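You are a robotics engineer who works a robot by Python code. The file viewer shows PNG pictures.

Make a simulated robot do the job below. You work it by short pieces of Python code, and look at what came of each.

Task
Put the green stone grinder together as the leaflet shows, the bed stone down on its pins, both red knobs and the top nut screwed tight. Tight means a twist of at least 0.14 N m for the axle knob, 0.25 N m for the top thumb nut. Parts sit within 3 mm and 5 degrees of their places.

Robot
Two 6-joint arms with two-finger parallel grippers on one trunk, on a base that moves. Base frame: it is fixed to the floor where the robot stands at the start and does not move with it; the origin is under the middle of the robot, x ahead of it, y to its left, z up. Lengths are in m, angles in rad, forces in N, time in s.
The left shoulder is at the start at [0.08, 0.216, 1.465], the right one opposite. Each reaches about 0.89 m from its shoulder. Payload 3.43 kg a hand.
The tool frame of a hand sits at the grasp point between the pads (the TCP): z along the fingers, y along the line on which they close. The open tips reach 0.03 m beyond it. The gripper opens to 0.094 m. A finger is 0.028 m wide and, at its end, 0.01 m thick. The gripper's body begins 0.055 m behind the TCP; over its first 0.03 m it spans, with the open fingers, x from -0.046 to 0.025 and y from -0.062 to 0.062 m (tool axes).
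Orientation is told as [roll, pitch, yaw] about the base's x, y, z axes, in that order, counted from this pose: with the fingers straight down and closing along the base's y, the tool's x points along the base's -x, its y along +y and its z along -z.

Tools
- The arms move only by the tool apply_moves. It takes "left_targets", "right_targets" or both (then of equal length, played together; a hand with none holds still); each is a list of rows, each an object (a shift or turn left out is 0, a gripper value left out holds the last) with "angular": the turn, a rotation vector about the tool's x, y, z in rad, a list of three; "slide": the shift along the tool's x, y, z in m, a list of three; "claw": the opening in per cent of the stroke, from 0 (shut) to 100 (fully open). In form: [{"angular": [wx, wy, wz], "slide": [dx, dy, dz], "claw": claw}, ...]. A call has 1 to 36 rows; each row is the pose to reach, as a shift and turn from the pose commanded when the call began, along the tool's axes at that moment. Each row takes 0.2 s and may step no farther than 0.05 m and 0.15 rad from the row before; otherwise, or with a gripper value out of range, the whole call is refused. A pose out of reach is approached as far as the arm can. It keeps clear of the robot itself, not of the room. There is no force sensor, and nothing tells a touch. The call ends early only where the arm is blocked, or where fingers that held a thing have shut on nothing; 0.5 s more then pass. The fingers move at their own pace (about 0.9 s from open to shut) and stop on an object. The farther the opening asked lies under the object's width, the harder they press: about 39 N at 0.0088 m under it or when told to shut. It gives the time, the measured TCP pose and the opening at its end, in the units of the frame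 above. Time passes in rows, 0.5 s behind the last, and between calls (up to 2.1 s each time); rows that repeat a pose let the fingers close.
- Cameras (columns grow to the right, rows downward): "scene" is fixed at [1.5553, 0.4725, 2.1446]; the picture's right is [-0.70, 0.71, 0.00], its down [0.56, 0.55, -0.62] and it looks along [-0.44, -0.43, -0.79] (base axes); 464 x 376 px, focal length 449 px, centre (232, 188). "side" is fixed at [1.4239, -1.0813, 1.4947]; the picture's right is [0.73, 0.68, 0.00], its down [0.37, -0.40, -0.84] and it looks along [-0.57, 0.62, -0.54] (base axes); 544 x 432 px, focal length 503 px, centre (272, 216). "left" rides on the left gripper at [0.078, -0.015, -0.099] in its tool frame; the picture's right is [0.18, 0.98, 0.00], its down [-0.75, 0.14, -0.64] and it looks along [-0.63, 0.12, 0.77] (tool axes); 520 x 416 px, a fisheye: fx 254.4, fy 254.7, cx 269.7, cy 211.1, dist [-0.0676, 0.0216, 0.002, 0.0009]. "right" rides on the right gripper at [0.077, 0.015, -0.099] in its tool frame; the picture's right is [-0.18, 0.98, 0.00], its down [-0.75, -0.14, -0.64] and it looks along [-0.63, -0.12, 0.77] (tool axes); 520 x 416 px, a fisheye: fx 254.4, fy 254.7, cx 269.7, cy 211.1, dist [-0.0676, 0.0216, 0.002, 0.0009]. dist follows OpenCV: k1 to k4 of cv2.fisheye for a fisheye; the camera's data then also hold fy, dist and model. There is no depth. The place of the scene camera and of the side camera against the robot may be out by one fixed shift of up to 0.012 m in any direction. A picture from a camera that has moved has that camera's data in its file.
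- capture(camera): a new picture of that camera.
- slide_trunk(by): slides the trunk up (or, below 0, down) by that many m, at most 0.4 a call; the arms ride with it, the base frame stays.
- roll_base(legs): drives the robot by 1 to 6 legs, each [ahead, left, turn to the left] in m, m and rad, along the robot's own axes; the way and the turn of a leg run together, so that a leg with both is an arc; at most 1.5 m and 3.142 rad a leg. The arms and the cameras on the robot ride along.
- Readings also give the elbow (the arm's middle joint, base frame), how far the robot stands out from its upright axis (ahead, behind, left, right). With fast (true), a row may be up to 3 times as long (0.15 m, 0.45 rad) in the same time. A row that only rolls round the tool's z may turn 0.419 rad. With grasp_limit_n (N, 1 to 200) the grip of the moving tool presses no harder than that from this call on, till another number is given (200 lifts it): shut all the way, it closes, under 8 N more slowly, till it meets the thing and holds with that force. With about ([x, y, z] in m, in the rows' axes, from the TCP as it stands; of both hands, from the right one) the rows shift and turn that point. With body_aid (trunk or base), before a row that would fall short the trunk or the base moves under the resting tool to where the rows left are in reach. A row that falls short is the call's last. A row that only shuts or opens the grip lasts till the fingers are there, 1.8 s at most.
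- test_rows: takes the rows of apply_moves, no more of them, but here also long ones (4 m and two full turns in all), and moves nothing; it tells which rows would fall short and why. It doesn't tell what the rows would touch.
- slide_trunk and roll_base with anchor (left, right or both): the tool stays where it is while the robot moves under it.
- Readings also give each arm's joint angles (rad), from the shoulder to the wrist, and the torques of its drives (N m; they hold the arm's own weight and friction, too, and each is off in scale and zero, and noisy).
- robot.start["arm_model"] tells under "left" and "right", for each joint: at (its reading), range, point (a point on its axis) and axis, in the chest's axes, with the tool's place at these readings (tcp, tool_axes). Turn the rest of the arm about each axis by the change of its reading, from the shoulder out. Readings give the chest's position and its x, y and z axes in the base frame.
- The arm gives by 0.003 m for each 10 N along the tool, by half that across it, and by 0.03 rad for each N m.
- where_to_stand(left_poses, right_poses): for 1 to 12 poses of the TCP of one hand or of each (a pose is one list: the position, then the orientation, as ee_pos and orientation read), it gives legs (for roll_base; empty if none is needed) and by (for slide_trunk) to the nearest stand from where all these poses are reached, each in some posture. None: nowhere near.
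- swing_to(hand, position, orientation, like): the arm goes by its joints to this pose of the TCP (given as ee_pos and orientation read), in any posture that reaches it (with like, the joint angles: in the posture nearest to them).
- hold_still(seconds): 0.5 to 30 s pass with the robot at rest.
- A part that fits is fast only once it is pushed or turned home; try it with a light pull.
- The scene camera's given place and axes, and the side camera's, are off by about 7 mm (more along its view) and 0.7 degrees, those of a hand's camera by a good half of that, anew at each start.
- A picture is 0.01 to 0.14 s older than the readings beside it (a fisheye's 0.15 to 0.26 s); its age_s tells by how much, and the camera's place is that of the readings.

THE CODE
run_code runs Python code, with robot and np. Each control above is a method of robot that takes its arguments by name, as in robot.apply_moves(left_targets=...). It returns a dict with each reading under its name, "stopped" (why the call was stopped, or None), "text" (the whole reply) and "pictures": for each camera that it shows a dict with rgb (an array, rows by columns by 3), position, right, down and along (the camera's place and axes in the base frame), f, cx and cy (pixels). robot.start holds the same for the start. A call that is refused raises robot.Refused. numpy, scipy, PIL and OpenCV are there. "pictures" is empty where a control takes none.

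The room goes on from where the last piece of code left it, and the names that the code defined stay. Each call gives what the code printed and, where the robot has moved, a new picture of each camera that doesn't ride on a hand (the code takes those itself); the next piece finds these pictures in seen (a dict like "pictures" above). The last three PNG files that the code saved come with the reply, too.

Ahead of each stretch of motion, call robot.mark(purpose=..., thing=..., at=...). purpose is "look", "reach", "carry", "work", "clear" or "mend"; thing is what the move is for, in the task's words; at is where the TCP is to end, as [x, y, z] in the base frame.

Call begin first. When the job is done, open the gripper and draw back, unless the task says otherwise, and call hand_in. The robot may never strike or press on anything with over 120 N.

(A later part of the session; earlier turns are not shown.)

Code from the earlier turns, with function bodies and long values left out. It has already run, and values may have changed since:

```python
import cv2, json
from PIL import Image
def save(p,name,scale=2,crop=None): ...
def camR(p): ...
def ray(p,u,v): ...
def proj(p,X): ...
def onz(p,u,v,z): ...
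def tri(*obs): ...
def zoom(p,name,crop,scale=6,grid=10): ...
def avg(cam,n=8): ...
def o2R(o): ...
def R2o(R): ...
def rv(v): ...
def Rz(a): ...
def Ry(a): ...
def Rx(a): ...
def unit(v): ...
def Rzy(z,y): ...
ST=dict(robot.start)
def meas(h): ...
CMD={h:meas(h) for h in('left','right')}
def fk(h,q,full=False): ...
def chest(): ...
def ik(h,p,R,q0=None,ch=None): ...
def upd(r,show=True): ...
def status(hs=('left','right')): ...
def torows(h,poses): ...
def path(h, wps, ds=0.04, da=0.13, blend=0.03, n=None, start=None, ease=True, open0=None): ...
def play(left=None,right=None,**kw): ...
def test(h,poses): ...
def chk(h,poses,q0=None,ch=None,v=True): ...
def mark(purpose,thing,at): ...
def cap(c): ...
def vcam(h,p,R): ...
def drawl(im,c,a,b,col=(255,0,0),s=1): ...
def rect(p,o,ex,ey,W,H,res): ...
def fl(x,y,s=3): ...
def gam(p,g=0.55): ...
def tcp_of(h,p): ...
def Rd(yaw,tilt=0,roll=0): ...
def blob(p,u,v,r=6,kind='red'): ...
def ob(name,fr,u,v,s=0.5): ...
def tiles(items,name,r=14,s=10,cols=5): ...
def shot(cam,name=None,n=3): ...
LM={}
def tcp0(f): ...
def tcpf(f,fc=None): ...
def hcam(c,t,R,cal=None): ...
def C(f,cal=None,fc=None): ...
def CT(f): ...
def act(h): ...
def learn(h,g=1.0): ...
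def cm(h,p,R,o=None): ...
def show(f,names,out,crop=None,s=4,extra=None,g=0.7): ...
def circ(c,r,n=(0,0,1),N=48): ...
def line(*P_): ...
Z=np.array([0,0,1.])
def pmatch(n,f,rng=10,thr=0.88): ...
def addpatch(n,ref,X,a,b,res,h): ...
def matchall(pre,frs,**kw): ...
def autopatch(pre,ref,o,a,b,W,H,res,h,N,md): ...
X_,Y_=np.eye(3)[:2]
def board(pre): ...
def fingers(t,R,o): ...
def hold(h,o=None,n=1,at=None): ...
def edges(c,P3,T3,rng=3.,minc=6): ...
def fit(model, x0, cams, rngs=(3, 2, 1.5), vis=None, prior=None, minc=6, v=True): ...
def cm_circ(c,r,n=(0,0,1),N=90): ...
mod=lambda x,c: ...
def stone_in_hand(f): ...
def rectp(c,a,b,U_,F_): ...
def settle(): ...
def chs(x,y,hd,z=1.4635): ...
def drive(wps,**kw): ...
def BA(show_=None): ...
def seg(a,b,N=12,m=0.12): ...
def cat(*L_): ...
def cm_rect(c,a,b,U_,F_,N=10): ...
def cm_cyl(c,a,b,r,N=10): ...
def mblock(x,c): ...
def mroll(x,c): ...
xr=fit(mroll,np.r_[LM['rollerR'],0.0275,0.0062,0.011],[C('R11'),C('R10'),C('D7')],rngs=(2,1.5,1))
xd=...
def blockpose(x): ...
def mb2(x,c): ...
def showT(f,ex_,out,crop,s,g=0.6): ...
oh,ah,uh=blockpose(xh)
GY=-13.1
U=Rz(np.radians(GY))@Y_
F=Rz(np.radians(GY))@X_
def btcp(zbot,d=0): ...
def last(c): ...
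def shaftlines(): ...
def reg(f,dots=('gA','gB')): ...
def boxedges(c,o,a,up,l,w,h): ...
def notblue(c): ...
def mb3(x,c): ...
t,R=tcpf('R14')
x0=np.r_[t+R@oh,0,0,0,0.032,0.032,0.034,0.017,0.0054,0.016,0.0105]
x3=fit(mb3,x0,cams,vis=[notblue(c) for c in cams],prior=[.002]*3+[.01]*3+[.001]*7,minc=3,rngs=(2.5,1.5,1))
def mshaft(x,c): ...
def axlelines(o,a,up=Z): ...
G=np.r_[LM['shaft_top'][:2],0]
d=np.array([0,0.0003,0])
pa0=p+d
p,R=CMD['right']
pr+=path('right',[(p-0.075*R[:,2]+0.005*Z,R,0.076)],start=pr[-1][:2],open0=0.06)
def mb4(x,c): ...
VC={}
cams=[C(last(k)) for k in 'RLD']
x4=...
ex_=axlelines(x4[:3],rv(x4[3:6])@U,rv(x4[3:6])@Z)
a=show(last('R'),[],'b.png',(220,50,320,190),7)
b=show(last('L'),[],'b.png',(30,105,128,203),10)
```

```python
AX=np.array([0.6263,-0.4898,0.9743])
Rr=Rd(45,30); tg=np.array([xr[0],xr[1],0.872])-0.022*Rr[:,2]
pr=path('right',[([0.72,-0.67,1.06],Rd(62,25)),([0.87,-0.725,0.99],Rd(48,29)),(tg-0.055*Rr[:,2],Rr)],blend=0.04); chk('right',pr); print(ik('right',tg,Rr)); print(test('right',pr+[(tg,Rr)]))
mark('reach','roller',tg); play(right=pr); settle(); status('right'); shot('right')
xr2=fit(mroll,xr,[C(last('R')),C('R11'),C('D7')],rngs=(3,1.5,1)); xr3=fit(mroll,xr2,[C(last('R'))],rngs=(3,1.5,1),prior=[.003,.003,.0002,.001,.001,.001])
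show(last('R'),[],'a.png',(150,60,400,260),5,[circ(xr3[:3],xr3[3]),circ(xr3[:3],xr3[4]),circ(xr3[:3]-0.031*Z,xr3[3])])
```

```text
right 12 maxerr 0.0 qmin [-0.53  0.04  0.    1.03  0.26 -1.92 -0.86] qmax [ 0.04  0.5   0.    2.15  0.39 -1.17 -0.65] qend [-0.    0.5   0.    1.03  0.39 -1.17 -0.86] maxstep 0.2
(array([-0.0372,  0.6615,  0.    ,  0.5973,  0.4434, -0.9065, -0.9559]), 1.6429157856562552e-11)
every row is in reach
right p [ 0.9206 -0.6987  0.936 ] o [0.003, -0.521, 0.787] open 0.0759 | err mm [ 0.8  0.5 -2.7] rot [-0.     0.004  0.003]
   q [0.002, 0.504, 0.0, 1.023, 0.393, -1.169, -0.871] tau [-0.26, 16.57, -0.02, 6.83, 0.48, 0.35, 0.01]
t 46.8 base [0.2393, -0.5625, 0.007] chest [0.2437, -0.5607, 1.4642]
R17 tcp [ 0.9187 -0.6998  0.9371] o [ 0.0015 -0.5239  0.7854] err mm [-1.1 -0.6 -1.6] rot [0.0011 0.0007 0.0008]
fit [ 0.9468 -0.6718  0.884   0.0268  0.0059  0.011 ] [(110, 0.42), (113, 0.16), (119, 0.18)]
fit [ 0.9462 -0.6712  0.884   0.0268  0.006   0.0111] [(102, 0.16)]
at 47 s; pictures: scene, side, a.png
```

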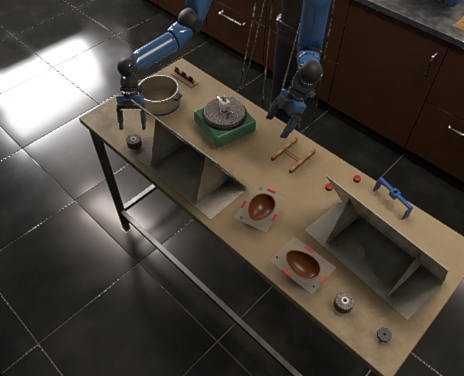

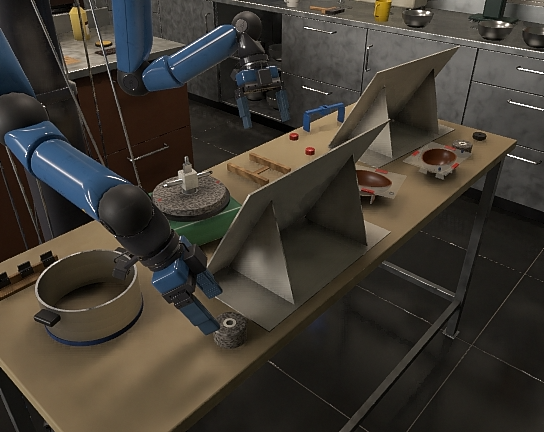

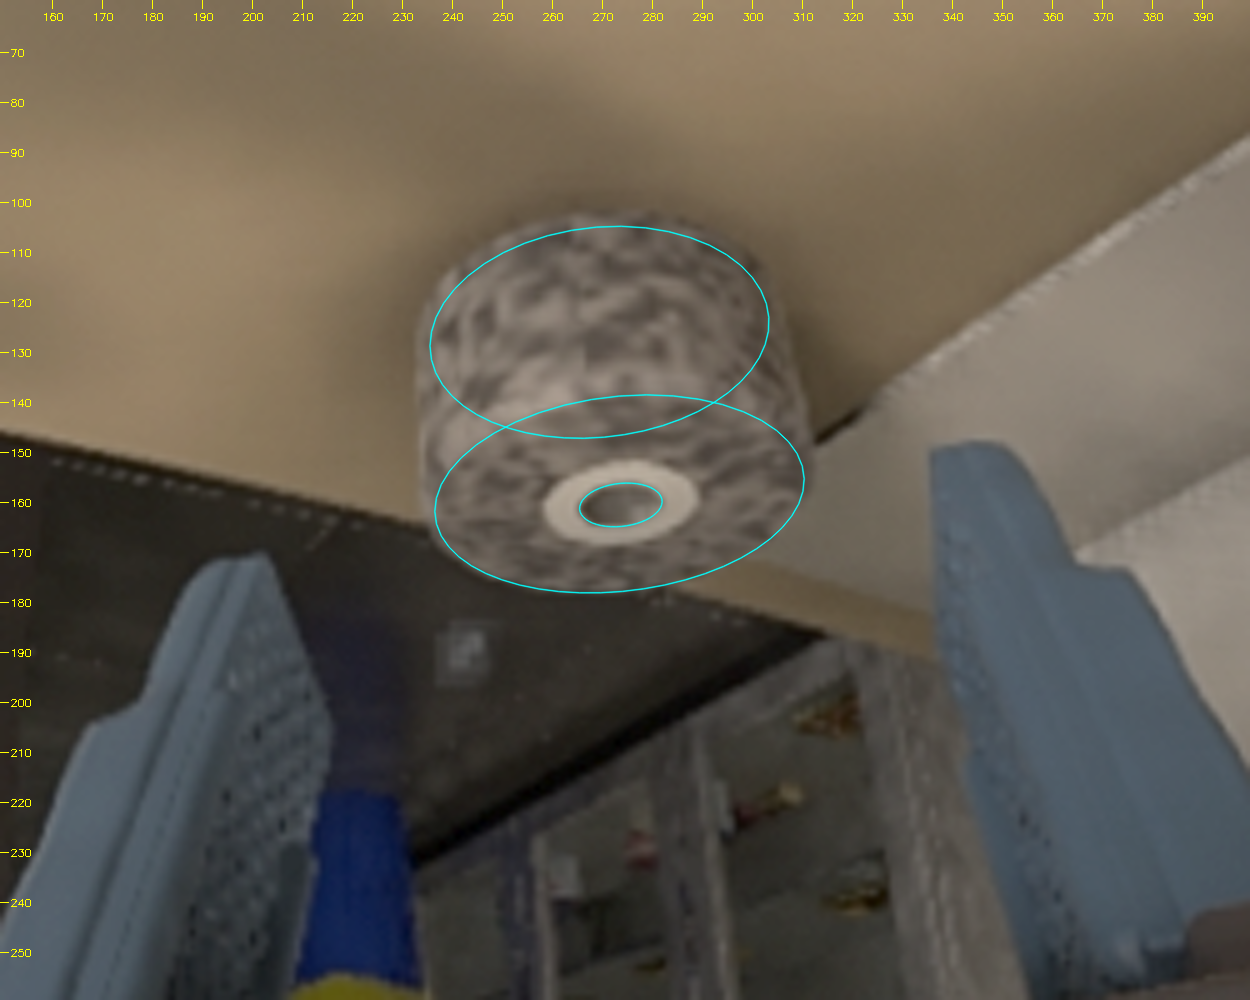

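```python
learn('right',0.8)
tg=np.array([0.9464,-0.6714,0.872])-0.022*Rr[:,2]
pr=path('right',[cm('right',tg,Rr,0.07)],ds=0.028); pr+=hold('right',0.0,at=pr[-1])
play(right=pr); settle(); status('right'); shot('right'); f=last('R'); t,R=tcpf(f)
xr4=fit(lambda x,c:cat(cm_circ(x[:3],0.006,N=24),cm_circ(x[:3],0.011,N=36)),xr3[:3],[C(f)],prior=[.003,.003,.0001],rngs=(4,2,1))
rh=R.T@(xr4-t); rax=R.T@(-Z); print(rh,rax)
def rollerlines(o,a): return [circ(o,0.027,a),circ(o,0.011,a),circ(o,0.006,a),circ(o+0.031*a,0.027,a)]
show(f,[],'a.png',(180,100,360,250),5,rollerlines(xr4,-Z))
```

```text
off right [-0.2 -0.  -1.8] [0.0008 0.0019 0.0013]
right p [ 0.9379 -0.6798  0.892 ] o [0.002, -0.523, 0.783] open 0.0576 | err mm [-1.  -0.7 -0.9] rot [ 0.002  0.004 -0.   ]
   q [-0.035, 0.654, 0.0, 0.613, 0.442, -0.916, -0.951] tau [-0.3, 18.18, -0.03, 6.1, 0.39, 0.35, 0.1]
t 49.5 base [0.2393, -0.5625, 0.007] chest [0.2434, -0.5607, 1.4642]
R18 tcp [ 0.9365 -0.6812  0.8918] o [-0.0003 -0.522   0.7841] err mm [-2.4 -2.1 -1.1] rot [-0.0006  0.0029 -0.0001]
fit [ 0.9457 -0.6716  0.8841] [(58, 0.12)]
[-0.0068  0.0003  0.0129] [ 0.499  -0.0007  0.8666]
at 50 s; pictures: scene, side, a.png
```

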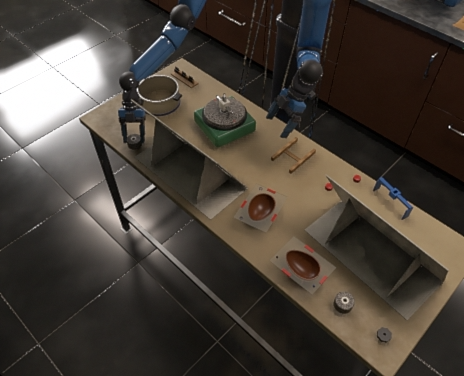

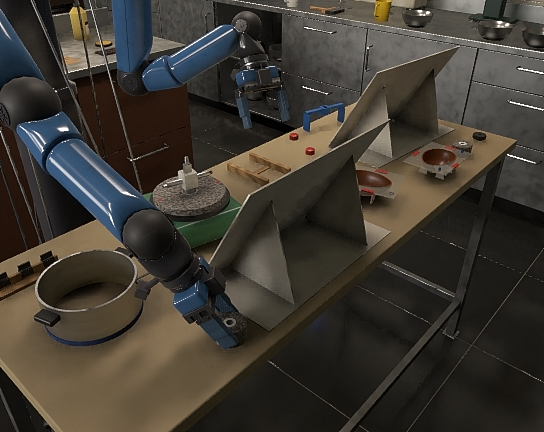

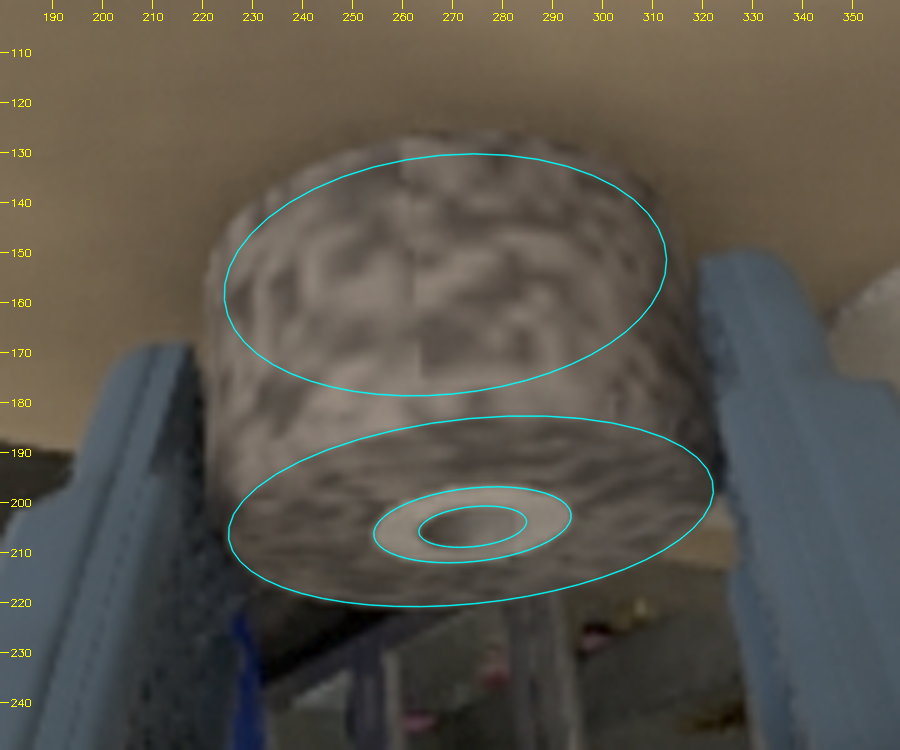

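```python
def boxpts(x0,x1,y0,y1,z0,z1,st=0.012):
    g=np.meshgrid(*[np.linspace(a,b,int(np.ceil((b-a)/st))+1) for a,b in((x0,x1),(y0,y1),(z0,z1))]); return np.stack([k.ravel() for k in g],1)
def handpts(h,o):
    s=-1 if h=='left' else 1
    fin=np.vstack([boxpts(-.014,.014,o/2,o/2+.01,0.005,.03,.007),boxpts(-.015,.015,o/2,o/2+.018,-.055,0.005)]); fin=np.vstack([fin,fin*[1,-1,1]])
    body=np.vstack([boxpts(-.025,.025,-.062,.062,-.115,-.055),boxpts(-.046,-.025,-.02,.02,-.115,-.06),boxpts(.062,.094,s*.015-.017,s*.015+.017,-.125,-.09),boxpts(.025,.07,s*.015-.012,s*.015+.012,-.15,-.115)])
    return fin,body
def sd_cyl(Pn,c,r,z0,z1):
    a=np.hypot(Pn[:,0]-c[0],Pn[:,1]-c[1])-r; b=np.maximum(z0-Pn[:,2],Pn[:,2]-z1); return np.hypot(np.maximum(a,0),np.maximum(b,0))+np.minimum(np.maximum(a,b),0)
def sd_box(Pn,c,M,hs):
    q=np.abs((Pn-c)@M)-hs; return np.linalg.norm(np.maximum(q,0),axis=1)+np.minimum(q.max(1),0)
def sd_board(pre):
    tl,a,b=board(pre); return lambda Pn:sd_box(Pn,tl+a*0.212+b*0.151,np.stack([a,b,np.cross(a,b)],1),[0.214,0.153,0.004])
OBST={'table':lambda Pn:sd_box(Pn,[0.725,-0.22,0.838],np.eye(3),[0.295,0.75,0.015]),'egg':sd_board('eg'),'leaf':sd_board('lf'),
'drum':lambda Pn:np.minimum(sd_cyl(Pn,xd,0.086,0.85,0.928),sd_box(Pn,[xd[0],xd[1],0.922],Rz(np.radians(16)),[0.018,0.11,0.006])),
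'green':lambda Pn:sd_box(Pn,G+0.886*Z,Rz(np.radians(GY)),[0.096,0.096,0.034]),'platter':lambda Pn:sd_cyl(Pn,G,0.09,0.9,0.928),'stone':lambda Pn:sd_cyl(Pn,G,0.081,0.9,0.9444),'shaft':lambda Pn:sd_cyl(Pn,G,0.009,0.9,1.028),
'mould1':lambda Pn:sd_cyl(Pn,[0.81,-0.10],0.11,0.85,0.905),'mould2':lambda Pn:sd_cyl(Pn,[0.91,0.14],0.11,0.85,0.905),'scraper':lambda Pn:sd_box(Pn,[0.477,0.203,0.885],np.eye(3),[0.03,0.085,0.035])}
def clear(h,poses,ch=None,q0=None,o=None,lim=0.06):
    qs,es=chk(h,poses,q0,ch); cp,cR=ch or chest(); best={}; o0=ST[h+'_opening'] if o is None else o
    for i,(ps,q) in enumerate(zip(poses,qs)):
        if len(ps)>2 and ps[2]: o0=ps[2]
        fin,body=handpts(h,o0); J=fk(h,q,True)[2]@cR.T+cp
        parts={'fin':(fin@ps[1].T+ps[0],0),'body':(body@ps[1].T+ps[0],0),'wrist':(np.linspace(J[5],ps[0]-0.13*ps[1][:,2],5),0.04),'fore':(np.linspace(J[3],J[5],12),0.045),'elbow':(np.linspace(J[3],J[1],10),0.055)}
        for n,fn in OBST.items():
            for pn,(Pn,r) in parts.items():
                d=fn(Pn).min()-r
                if d<best.get(n,(9,))[0]: best[n]=(round(float(d),3),pn,i)
    print('  clearances',{k:v for k,v in best.items() if v[0]<lim}); return qs
Rpl=Rd(76.9,60,180); Rpl=rv(np.cross(Rpl@rax,U))@Rpl; print(Rpl@rax,U)
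def rtcp(rfront,d=0): return AX+d-(rfront+0.031)*U-Rpl@rh
p,R=CMD['right']
pr=path('right',[(p+[-0.02,-0.02,0.07],Rd(45,30,8)),([0.83,-0.715,1.03],Rd(55,38,60)),([0.69,-0.675,1.035],Rd(68,50,125)),cm('right',rtcp(0.085,0.018*Z),Rd(76,59,174)),cm('right',rtcp(0.072,0.004*Z),Rpl)],ds=0.04,da=0.145,blend=0.04)
clear('right',pr); print(test('right',pr))
```

```text
[ 0.2267  0.974  -0.    ] [0.2267 0.974  0.    ]
right 22 maxerr 0.0 qmin [-0.03 -0.34  0.    0.8   0.38 -1.63 -0.86] qmax [ 0.15  0.59  0.    2.04  1.02 -1.02  1.76] qend [-0.02 -0.33  0.    1.97  1.02 -1.39  1.76] maxstep 0.24
  clearances {'table': (0.024, 'fin', 0), 'egg': (0.022, 'body', 0), 'drum': (0.033, 'body', 0), 'green': (0.045, 'fin', 21), 'platter': (0.038, 'fin', 21), 'stone': (0.026, 'fin', 21)}
every row is in reach
at 50 s; pictures: scene, side
```

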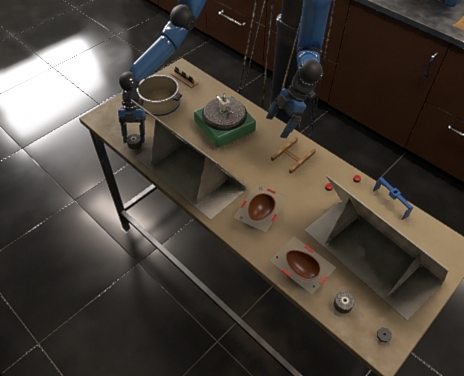

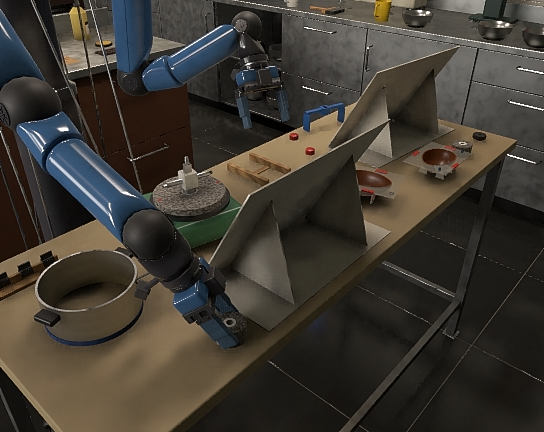

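```python
mark('carry','roller',rtcp(0.017)); play(right=pr); settle(); status('right'); shot('right'); shot('left'); shot('side'); shot('scene')
f=last('R'); reg(f,[]); reg(last('L'),['gB']); BA()
t,R=tcpf(f); o=t+R@rh; a=R@rax
def loc(X): d=X-AX; return np.round(np.array([d@F,d@U,d[2]])*1000,1)
print('rear',loc(o),'front',loc(o+0.031*a))
ex_=rollerlines(o,a)+axlelines(AX+0.0174*Z,U)
a_=show(f,['gB'],'a.png',(180,0,360,250),4,ex_); b=show(f,[],'a.png',(180,0,360,250),4); Image.fromarray(np.hstack([a_,b])).save('a.png')
a_=show(last('L'),[],'b.png',(10,110,100,200),9,ex_); b=show(last('D'),[],'b.png',(120,140,210,230),9,ex_); Image.fromarray(np.hstack([a_,b])).save('b.png')
```

```text
right p [ 0.6011 -0.6     0.9898] o [0.005, 1.044, -1.799] open 0.0576 | err mm [-0.  -2.3 -2.7] rot [-0.004  0.    -0.002]
   q [-0.01, -0.335, 0.0, 1.972, 1.018, -1.391, 1.754] tau [-0.23, 3.82, -0.23, 7.59, 1.75, 0.27, -0.06]
t 54.9 base [0.2393, -0.5625, 0.007] chest [0.2436, -0.5607, 1.4642]
R19 tcp [ 0.5982 -0.5994  0.991 ] o [ 0.0042  1.0432 -1.7969] err mm [-2.9 -1.7 -1.5] rot [-0.0047  0.001   0.001 ]
L12 tcp [ 0.6123 -0.2274  1.0507] o [ 0.0011 -0.4892 -0.3436] err mm [ 1.9 -1.8 -0.7] rot [ 0.0002 -0.0024 -0.0021]
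D13
S5
gs R19 4; 
egp R19 23; 
gB L12 [0.5 0.6] gs L12 4; 
egp L12 19; 
cost 81.3 n 1179
L [ 2.5  5.  -5.3 -0.7  0.1  0.9] +- [0.2 0.4 0.4 0.8 0.9 0.8]
R [-2.  -3.8  0.3 -2.6  6.3 -1.7] +- [0.2 0.4 0.4 0.9 0.9 0.8]
rear [  -0.6 -104.4    3.6] front [ -0.6 -73.4   3.5]
at 55 s; pictures: scene, side, a.png, b.png
```

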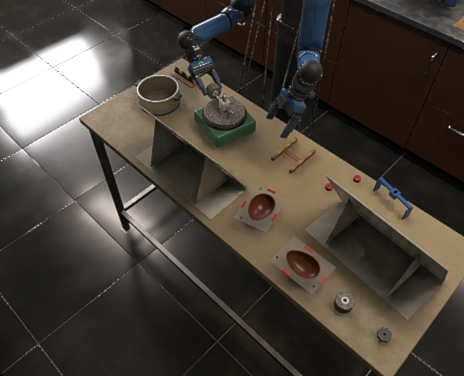

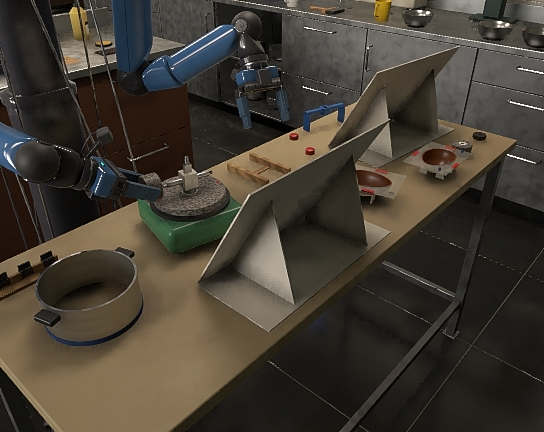

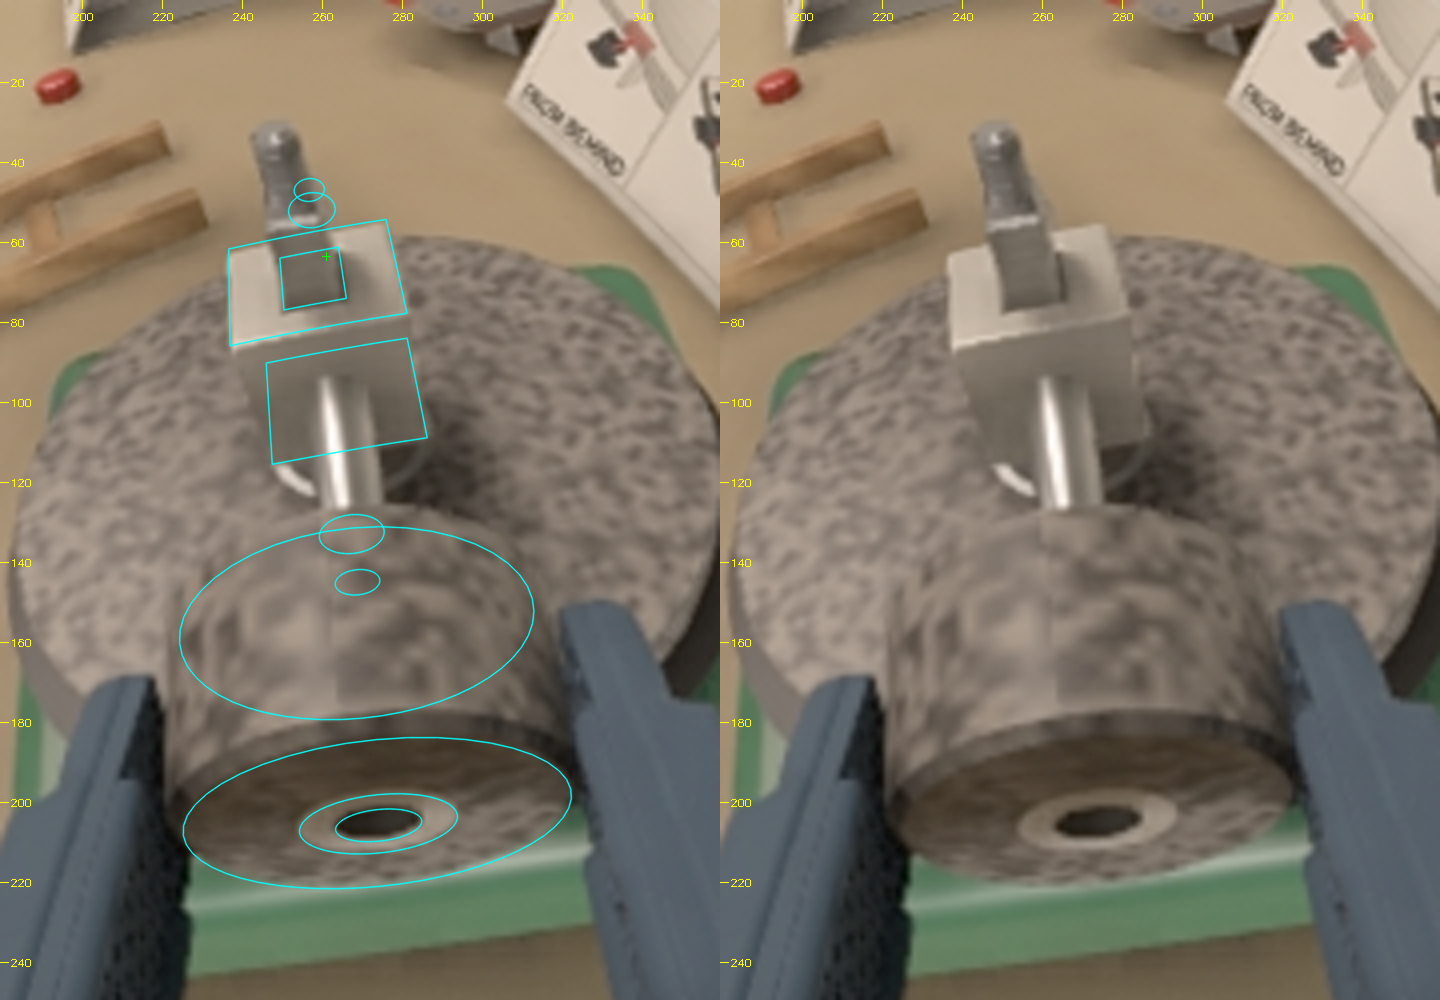

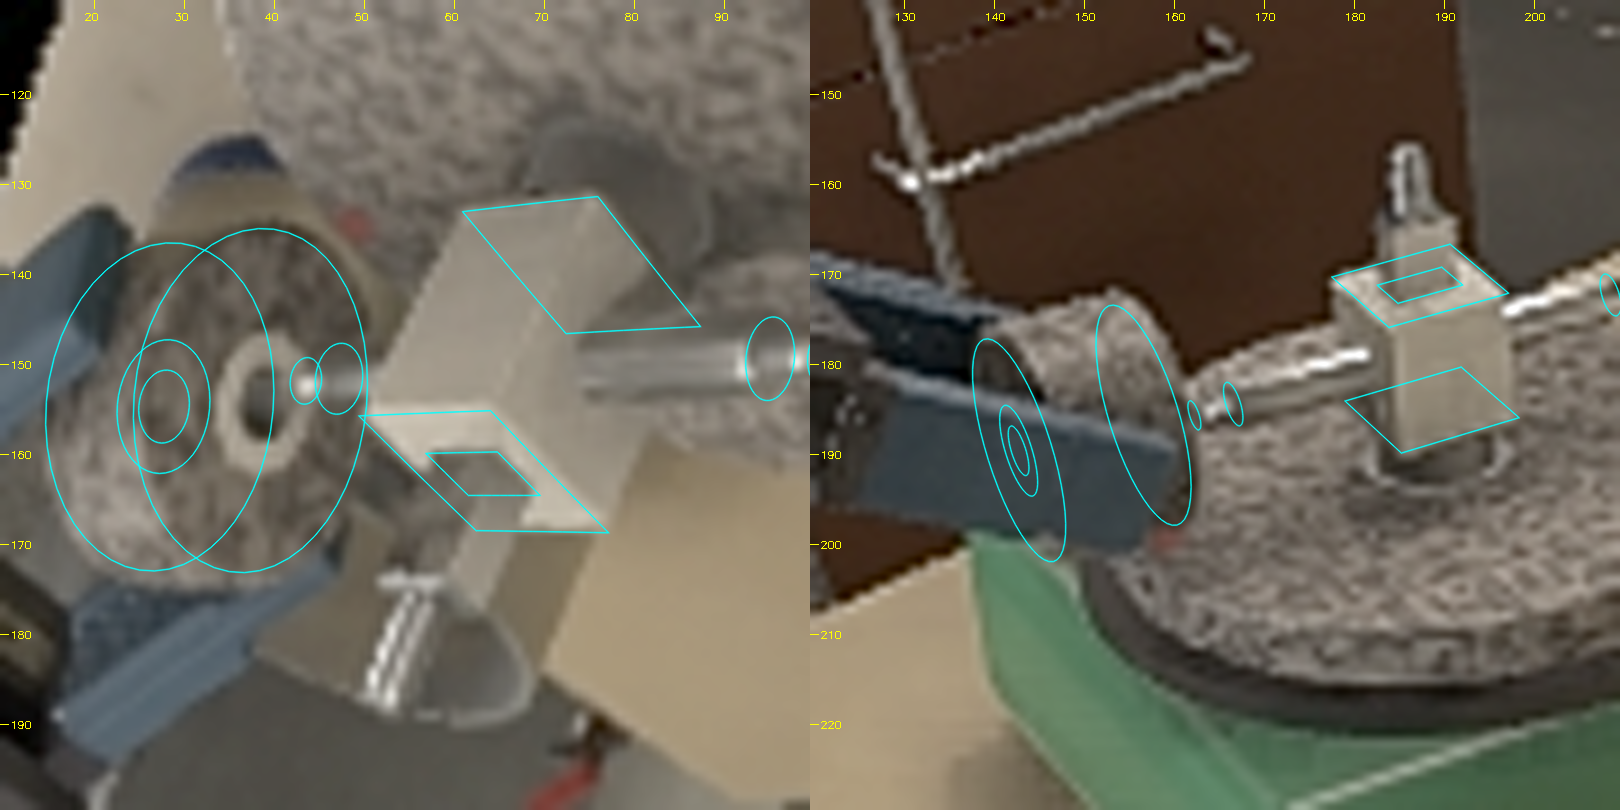

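```python
VC={}; cams=[C(k) for k in ('R16','L11','D12','R19')]
x4=fit(mb4,x4,cams,vis=[notblue(c) for c in cams],prior=[.002]*3+[.01]*3+[.001]*5,minc=3,rngs=(2,1.2)); AX=x4[:3]-x4[9]*rv(x4[3:6])@Z; print(AX,rv(x4[3:6])@U)
def mr2(x,c):
    a=rv(x[3]*F+x[4]*Z)@c['ax']; fr=x[:3]
    if c.get('front'): return cat(cm_circ(fr,0.011,a,36),cm_circ(fr,0.006,a,20))
    re=fr-x[5]*a
    return cat(cm_circ(re,0.011,a,36),cm_circ(re,0.006,a,20),cm_circ(re,0.027,a,60),cm_circ(fr-0.002*a,0.029,a,60))
xq=fit(mr2,np.r_[o+0.031*a,0,0,0.031],[dict(C('R19'),ax=U),dict(C('L12'),front=1,ax=U)],prior=[.002]*3+[.005,.005,.001],rngs=(2,1.5,1),minc=4)
print(loc(xq[:3]))
```

```text
fit [ 0.6261 -0.4901  0.991   0.0034 -0.0118  0.0028  0.0321  0.0316  0.0343
  0.0174  0.0059] [(87, 0.17), (121, 0.18), (103, 0.15), (88, 0.27)]
[ 0.6263 -0.49    0.9737] [0.2239 0.9746 0.006 ]
fit [ 0.6089 -0.5619  0.9777 -0.0039 -0.0015  0.0297] [(143, 0.2), (32, 0.46)]
[ -0.7 -74.    4. ]
at 55 s; pictures: none, as the robot has not moved
```

```python
p,R=CMD['right']; p1=p+0.0008*F-0.0038*Z
play(right=[(p+0.0006*F-0.003*Z+0.005*U,R)]+[(p1+d*U,R) for d in(0.011,0.017,0.021,0.025,0.029)]); settle(); status('right'); shot('right'); shot('left')
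f=last('R'); t,R=tcpf(f); o=t+R@rh; a=R@rax; print('front',loc(o+0.030*a))
ex_=rollerlines(o,a)[:3]+axlelines(AX+0.0174*Z,U)[:1]
a_=show(f,[],'a.png',(180,0,360,250),3,ex_); b=show(last('L'),[],'a.png',(10,115,100,190),10,[circ(o+0.030*a,0.011,a)]); Image.fromarray(np.hstack([a_,b])).save('a.png')
```

```text
right p [ 0.6077 -0.5701  0.987 ] o [-0.003, 1.05, -1.804] open 0.0576 | err mm [-0.8 -0.5 -1.7] rot [0.003 0.003 0.   ]
   q [-0.122, -0.307, 0.0, 1.936, 1.005, -1.292, 1.808] tau [-0.08, 5.06, 0.05, 8.36, 2.13, 0.44, -0.02]
t 56.8 base [0.2393, -0.5625, 0.007] chest [0.2437, -0.5607, 1.4642]
R20 tcp [ 0.6065 -0.5711  0.9875] o [-0.0026  1.0498 -1.8035] err mm [-2.  -1.5 -1.1] rot [0.0026 0.0028 0.0003]
L13 tcp [ 0.6124 -0.2274  1.0507] o [ 0.0011 -0.4891 -0.3436] err mm [ 2.  -1.8 -0.7] rot [ 0.0002 -0.0023 -0.0021]
front [ -0.1 -45.    1.3]
at 57 s; pictures: scene, side, a.png
```

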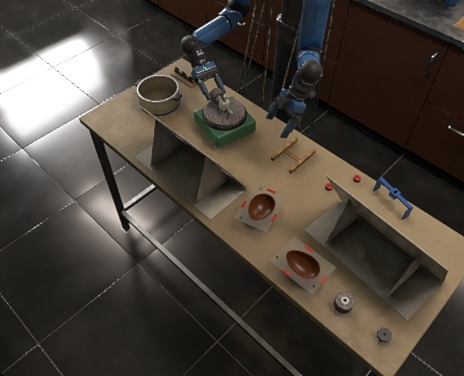

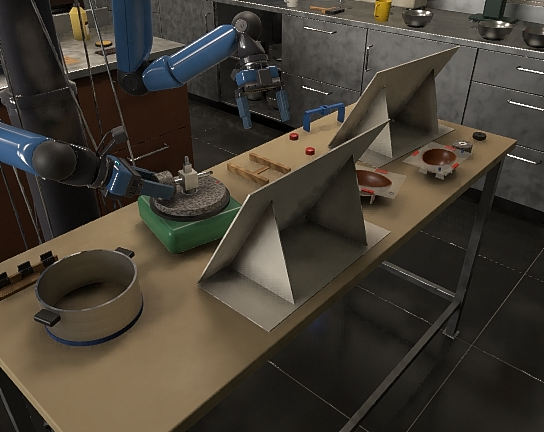

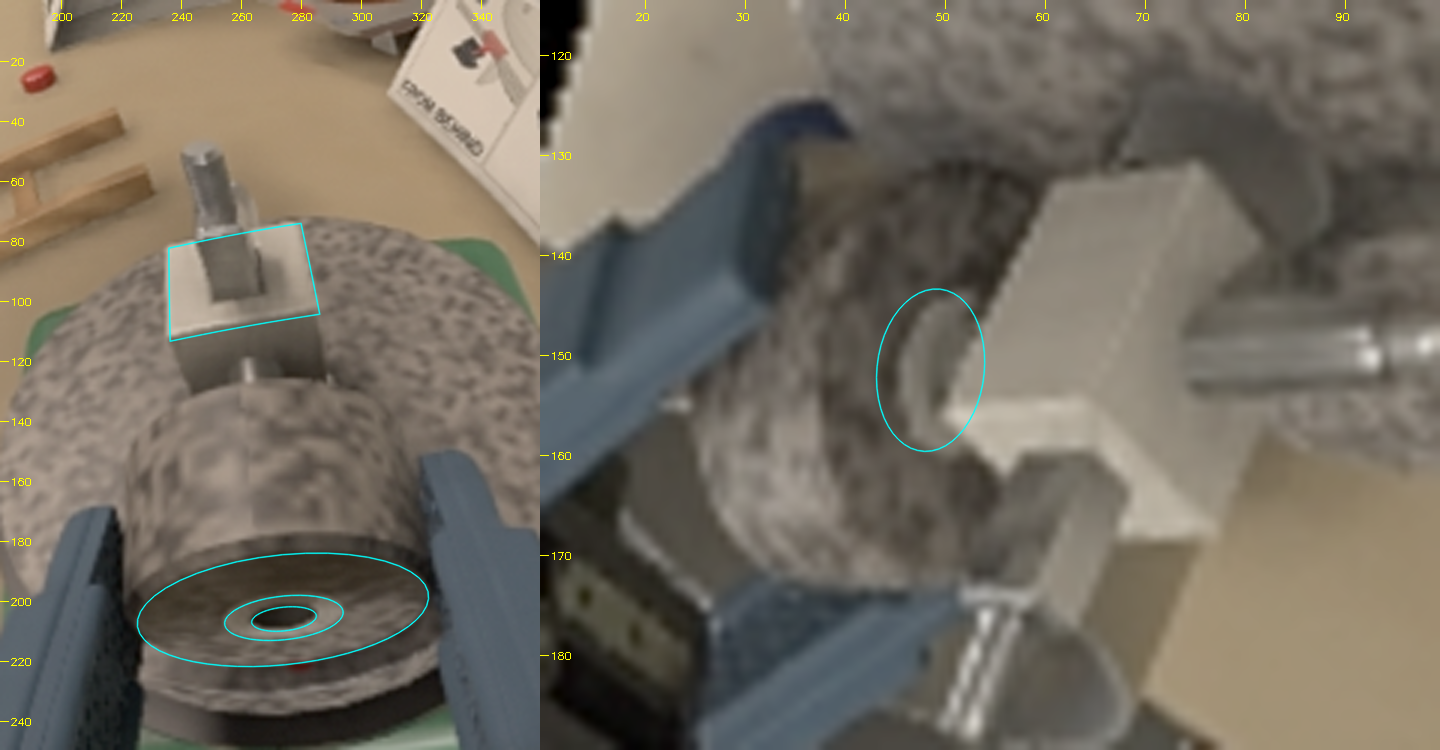

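```python
p,R=CMD['right']; p1=p+0.0003*F-0.0006*Z
play(right=[(p1+d*U,R) for d in(0.005,0.013,0.020,0.025,0.028,0.029)]); settle(); status('right'); shot('right'); shot('left'); shot('side')
f=last('R'); t,R=tcpf(f); o=t+R@rh; a=R@rax; print('front',loc(o+0.030*a))
ex_=rollerlines(o,a)[:3]+axlelines(AX+0.0174*Z,U)[:1]
a_=show(f,[],'a.png',(180,50,360,250),4,ex_); b=show(last('D'),[],'a.png',(140,145,230,225),10); Image.fromarray(np.hstack([a_,b])).save('a.png')
```

```text
right p [ 0.6147 -0.5457  0.9862] o [-0.004, 1.049, -1.804] open 0.0576 | err mm [-0.7 -4.3 -1.9] rot [0.002 0.004 0.001]
   q [-0.22, -0.276, 0.0, 1.913, 0.977, -1.215, 1.871] tau [-1.63, 7.29, -0.2, 8.9, 2.88, 0.88, 0.05]
t 58.8 base [0.2393, -0.5626, 0.006] chest [0.2437, -0.5624, 1.4645]
R21 tcp [ 0.6126 -0.5463  0.9862] o [-0.0014  1.0476 -1.803 ] err mm [-2.8 -4.9 -1.9] rot [ 0.0002  0.0028 -0.0003]
L14 tcp [ 0.6123 -0.2283  1.052 ] o [ 0.0026 -0.4874 -0.3455] err mm [ 1.9 -2.7  0.6] rot [ 0.002  -0.0012 -0.0033]
D14
front [  0.7 -19.5   0.2]
at 59 s; pictures: scene, side, a.png
```

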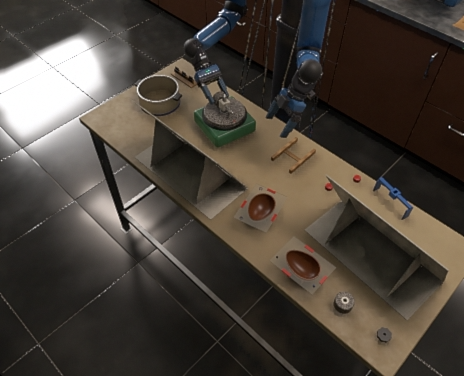

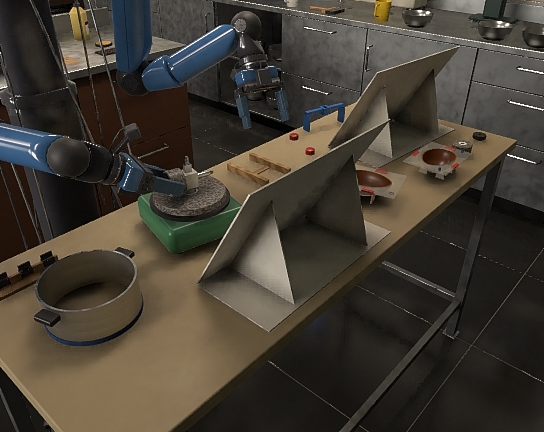

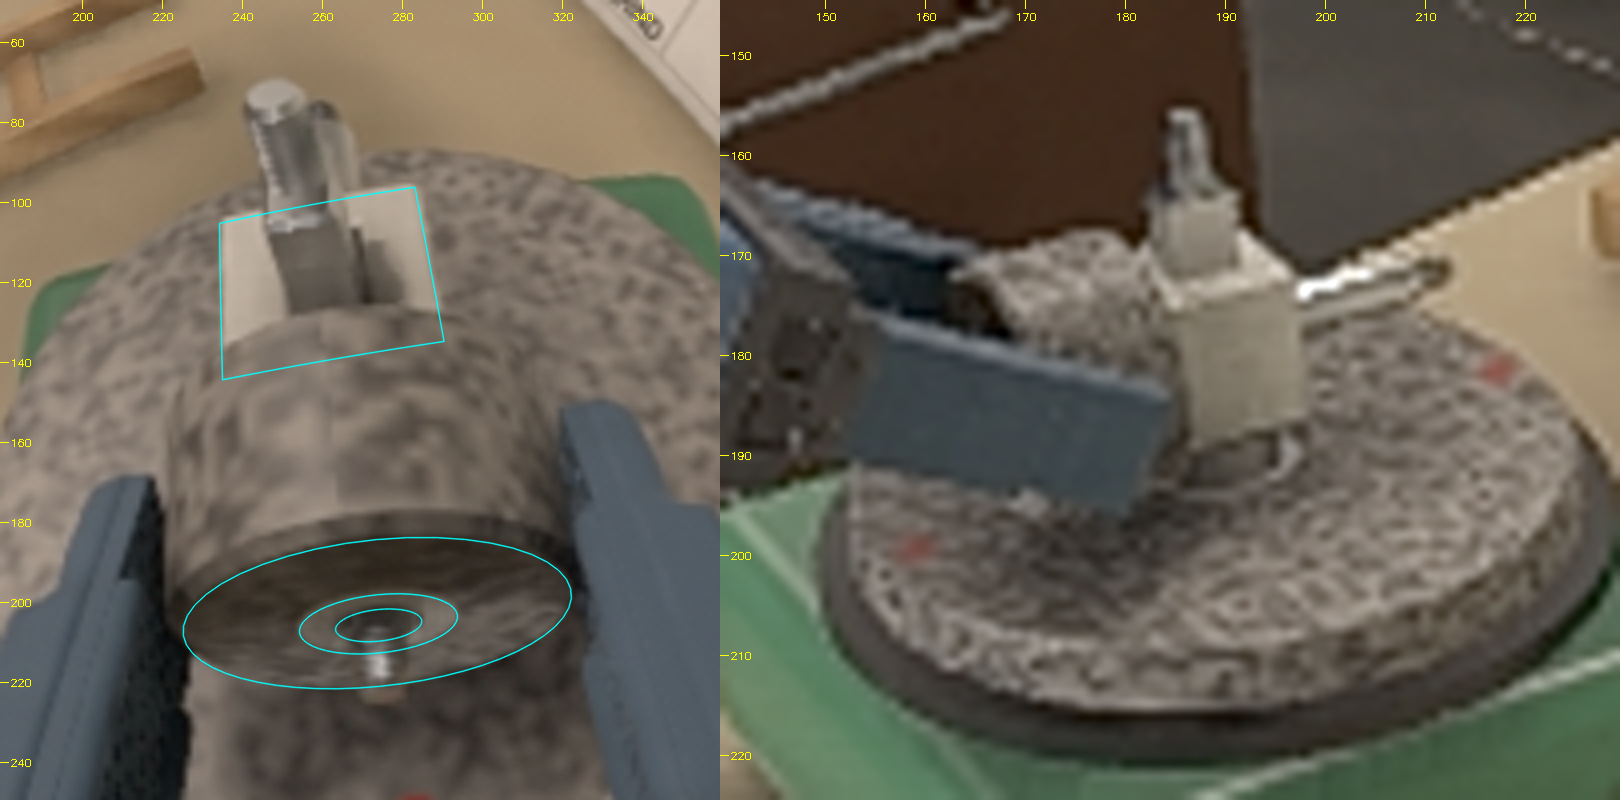

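```python
ims=[]
for f in('L0','L1','D0','S5'):
    c=C(f); im=rect(dict(c,rgb=gam(c,0.5)),np.array([1.4,2.0,0]),-Y_,-X_,2.0,2.0,0.004).copy()
    for v in np.arange(-0.5,1.5,0.5): cv2.putText(im,f'x{v}',(0,int((1.4-v)/0.004)),0,.4,(255,255,0))
    for v in np.arange(0.5,2,0.5): cv2.putText(im,f'|y{v}',(int((2-v)/0.004),10),0,.4,(255,255,0))
    ims.append(im)
Image.fromarray(np.vstack([np.hstack(ims[:2]),np.hstack(ims[2:])])).save('a.png')
print([onz(C('D0'),*uv,0.9) for uv in[(543,50),(380,25),(240,3)]],[onz(C('D0'),*uv,0.1) for uv in[(543,212),(505,199),(300,128)]])
E=chs(0.56,0.90,-75); RL=LM['rollerL']; print(RL)
Rl_=Rd(-80,30); tg=np.array([RL[0],RL[1],0.872])-0.022*Rl_[:,2]
s0=(E[0]*[1,1,0]+E[1]@[0.37,0.33,1.05],E[1]@Rd(-20,28))
pl_=path('left',[(tg-0.08*Rl_[:,2],Rl_,0.076),(tg,Rl_)],start=s0); clear('left',pl_,ch=E)
p,R=CMD['right']
pr=[(p-0.003*U,R,0.064),(p-0.003*U,R,0.076)]
pr+=path('right',[(p-0.06*U+0.03*Z,Rd(76.9,58,172),0.076),([0.60,-0.70,1.05],Rd(50,38,90)),([0.62,-0.78,1.04],Rd(10,15,0),0.055)],start=pr[-1][:2],open0=0.076,da=0.145); clear('right',pr)
```

```text
[array([0.7325, 1.5458, 0.9   ]), array([-0.1158,  1.4797,  0.9   ]), array([-1.1606,  1.413 ,  0.9   ])] [array([0.9575, 1.5482, 0.1   ]), array([0.7573, 1.5462, 0.1   ]), array([-0.7124,  1.5439,  0.1   ])]
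[0.9086 0.3131 0.8836]
left 11 maxerr 0.0 qmin [-0.05 -0.21  0.    1.16  0.02 -1.75 -0.77] qmax [ 0.57  0.33  0.    2.3   0.38 -0.96 -0.05] qend [-0.05  0.33  0.    1.16  0.03 -0.96 -0.05] maxstep 0.19
  clearances {'table': (0.005, 'fin', 10), 'leaf': (0.053, 'fore', 8), 'mould2': (0.045, 'fin', 10)}
right 21 maxerr 0.0 qmin [-0.23 -0.41  0.    1.92  0.06 -1.87 -0.2 ] qmax [ 0.11 -0.23  0.    2.39  0.97 -1.21  1.88] qend [ 0.06 -0.23  0.    2.35  0.06 -1.87 -0.2 ] maxstep 0.13
  clearances {'green': (0.041, 'fin', 1), 'platter': (0.033, 'fin', 1), 'stone': (0.016, 'fin', 0), 'shaft': (0.029, 'fin', 0)}
at 59 s; pictures: a.png
```

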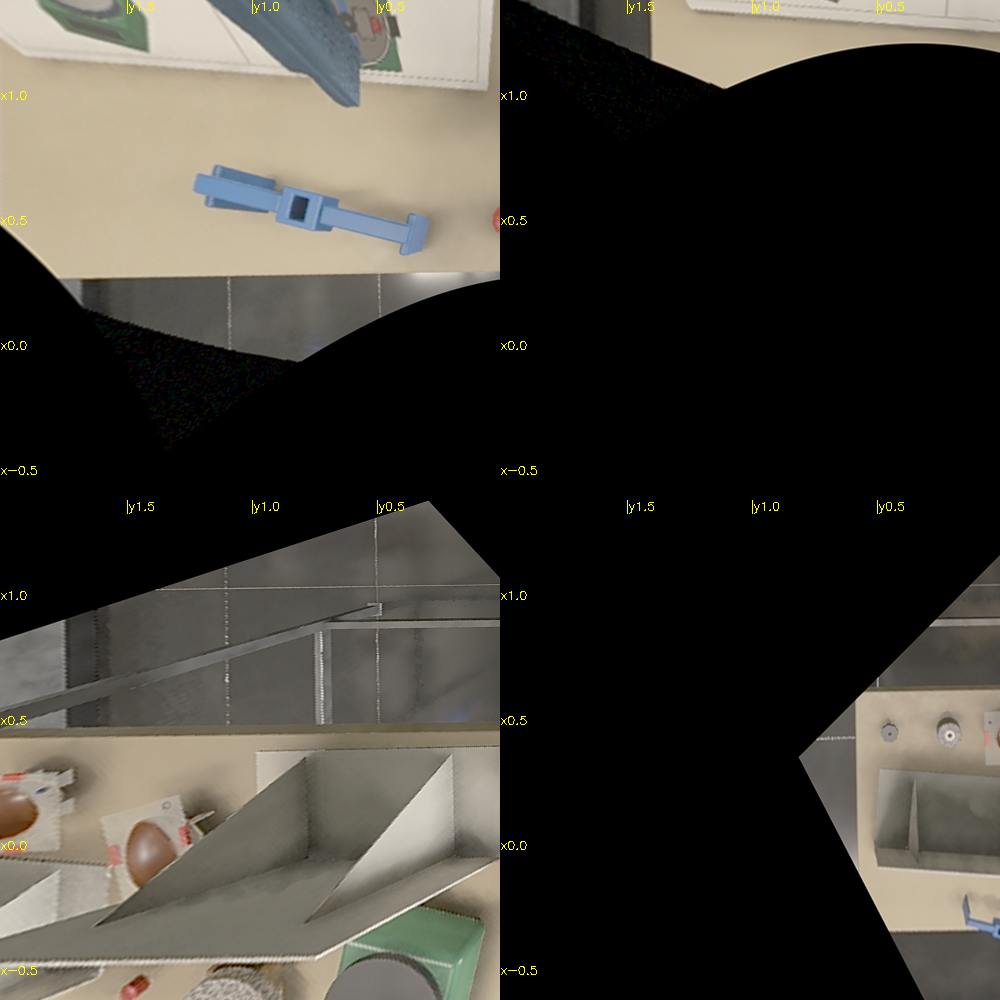

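```python
pr=[(p-0.003*U,R,0.064),(p-0.003*U,R,0.076)]
pr+=path('right',[(p-0.06*U+0.03*Z,Rd(76.9,58,172),0.076),([0.60,-0.70,1.07],Rd(50,42,90)),([0.62,-0.78,1.09],Rd(10,28,0),0.055)],start=pr[-1][:2],open0=0.076,da=0.145); clear('right',pr); print(test('right',pr))
mark('clear','roller',pr[-1][0]); play(right=pr); status('right')
mark('reach','second roller',tg); r=drive([(0.07,0.50,-8)]); print(ST['robot x, y, heading'],ST['stands out'])
a=cap('left'); b=cap('right'); save(np.hstack([gam(a,0.6)[:300],gam(b,0.6)[:300]]),'a.png',1.6)
shot('side'); show(last('D'),[],'b.png',(140,145,230,225),8)
```

```text
right 21 maxerr 0.0 qmin [-0.23 -0.41  0.    1.92  0.13 -1.77 -0.22] qmax [ 0.15 -0.28  0.    2.53  0.97 -1.21  1.88] qend [ 0.1  -0.3   0.    2.53  0.13 -1.75 -0.22] maxstep 0.14
  clearances {'green': (0.041, 'fin', 1), 'platter': (0.033, 'fin', 1), 'stone': (0.016, 'fin', 0), 'shaft': (0.029, 'fin', 0)}
every row is in reach
right p [ 0.6205 -0.7806  1.0889] o [0.003, -0.489, 0.177] open 0.0565 | err mm [ 0.5 -0.6 -1.1] rot [0.003 0.    0.004]
   q [0.124, -0.304, 0.0, 2.524, 0.141, -1.747, -0.236] tau [-0.77, 3.21, -0.27, 5.68, 0.06, 0.42, 0.08]
t 63.7 base [0.2393, -0.5625, 0.007] chest [0.2441, -0.5606, 1.4663]
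legs [[-0.24, 1.05, -0.147]]
[0.0759, 0.5038, -0.144] [0.413, 0.372, 0.422, 0.369]
D15
at 71 s; pictures: scene, side, a.png, b.png
```

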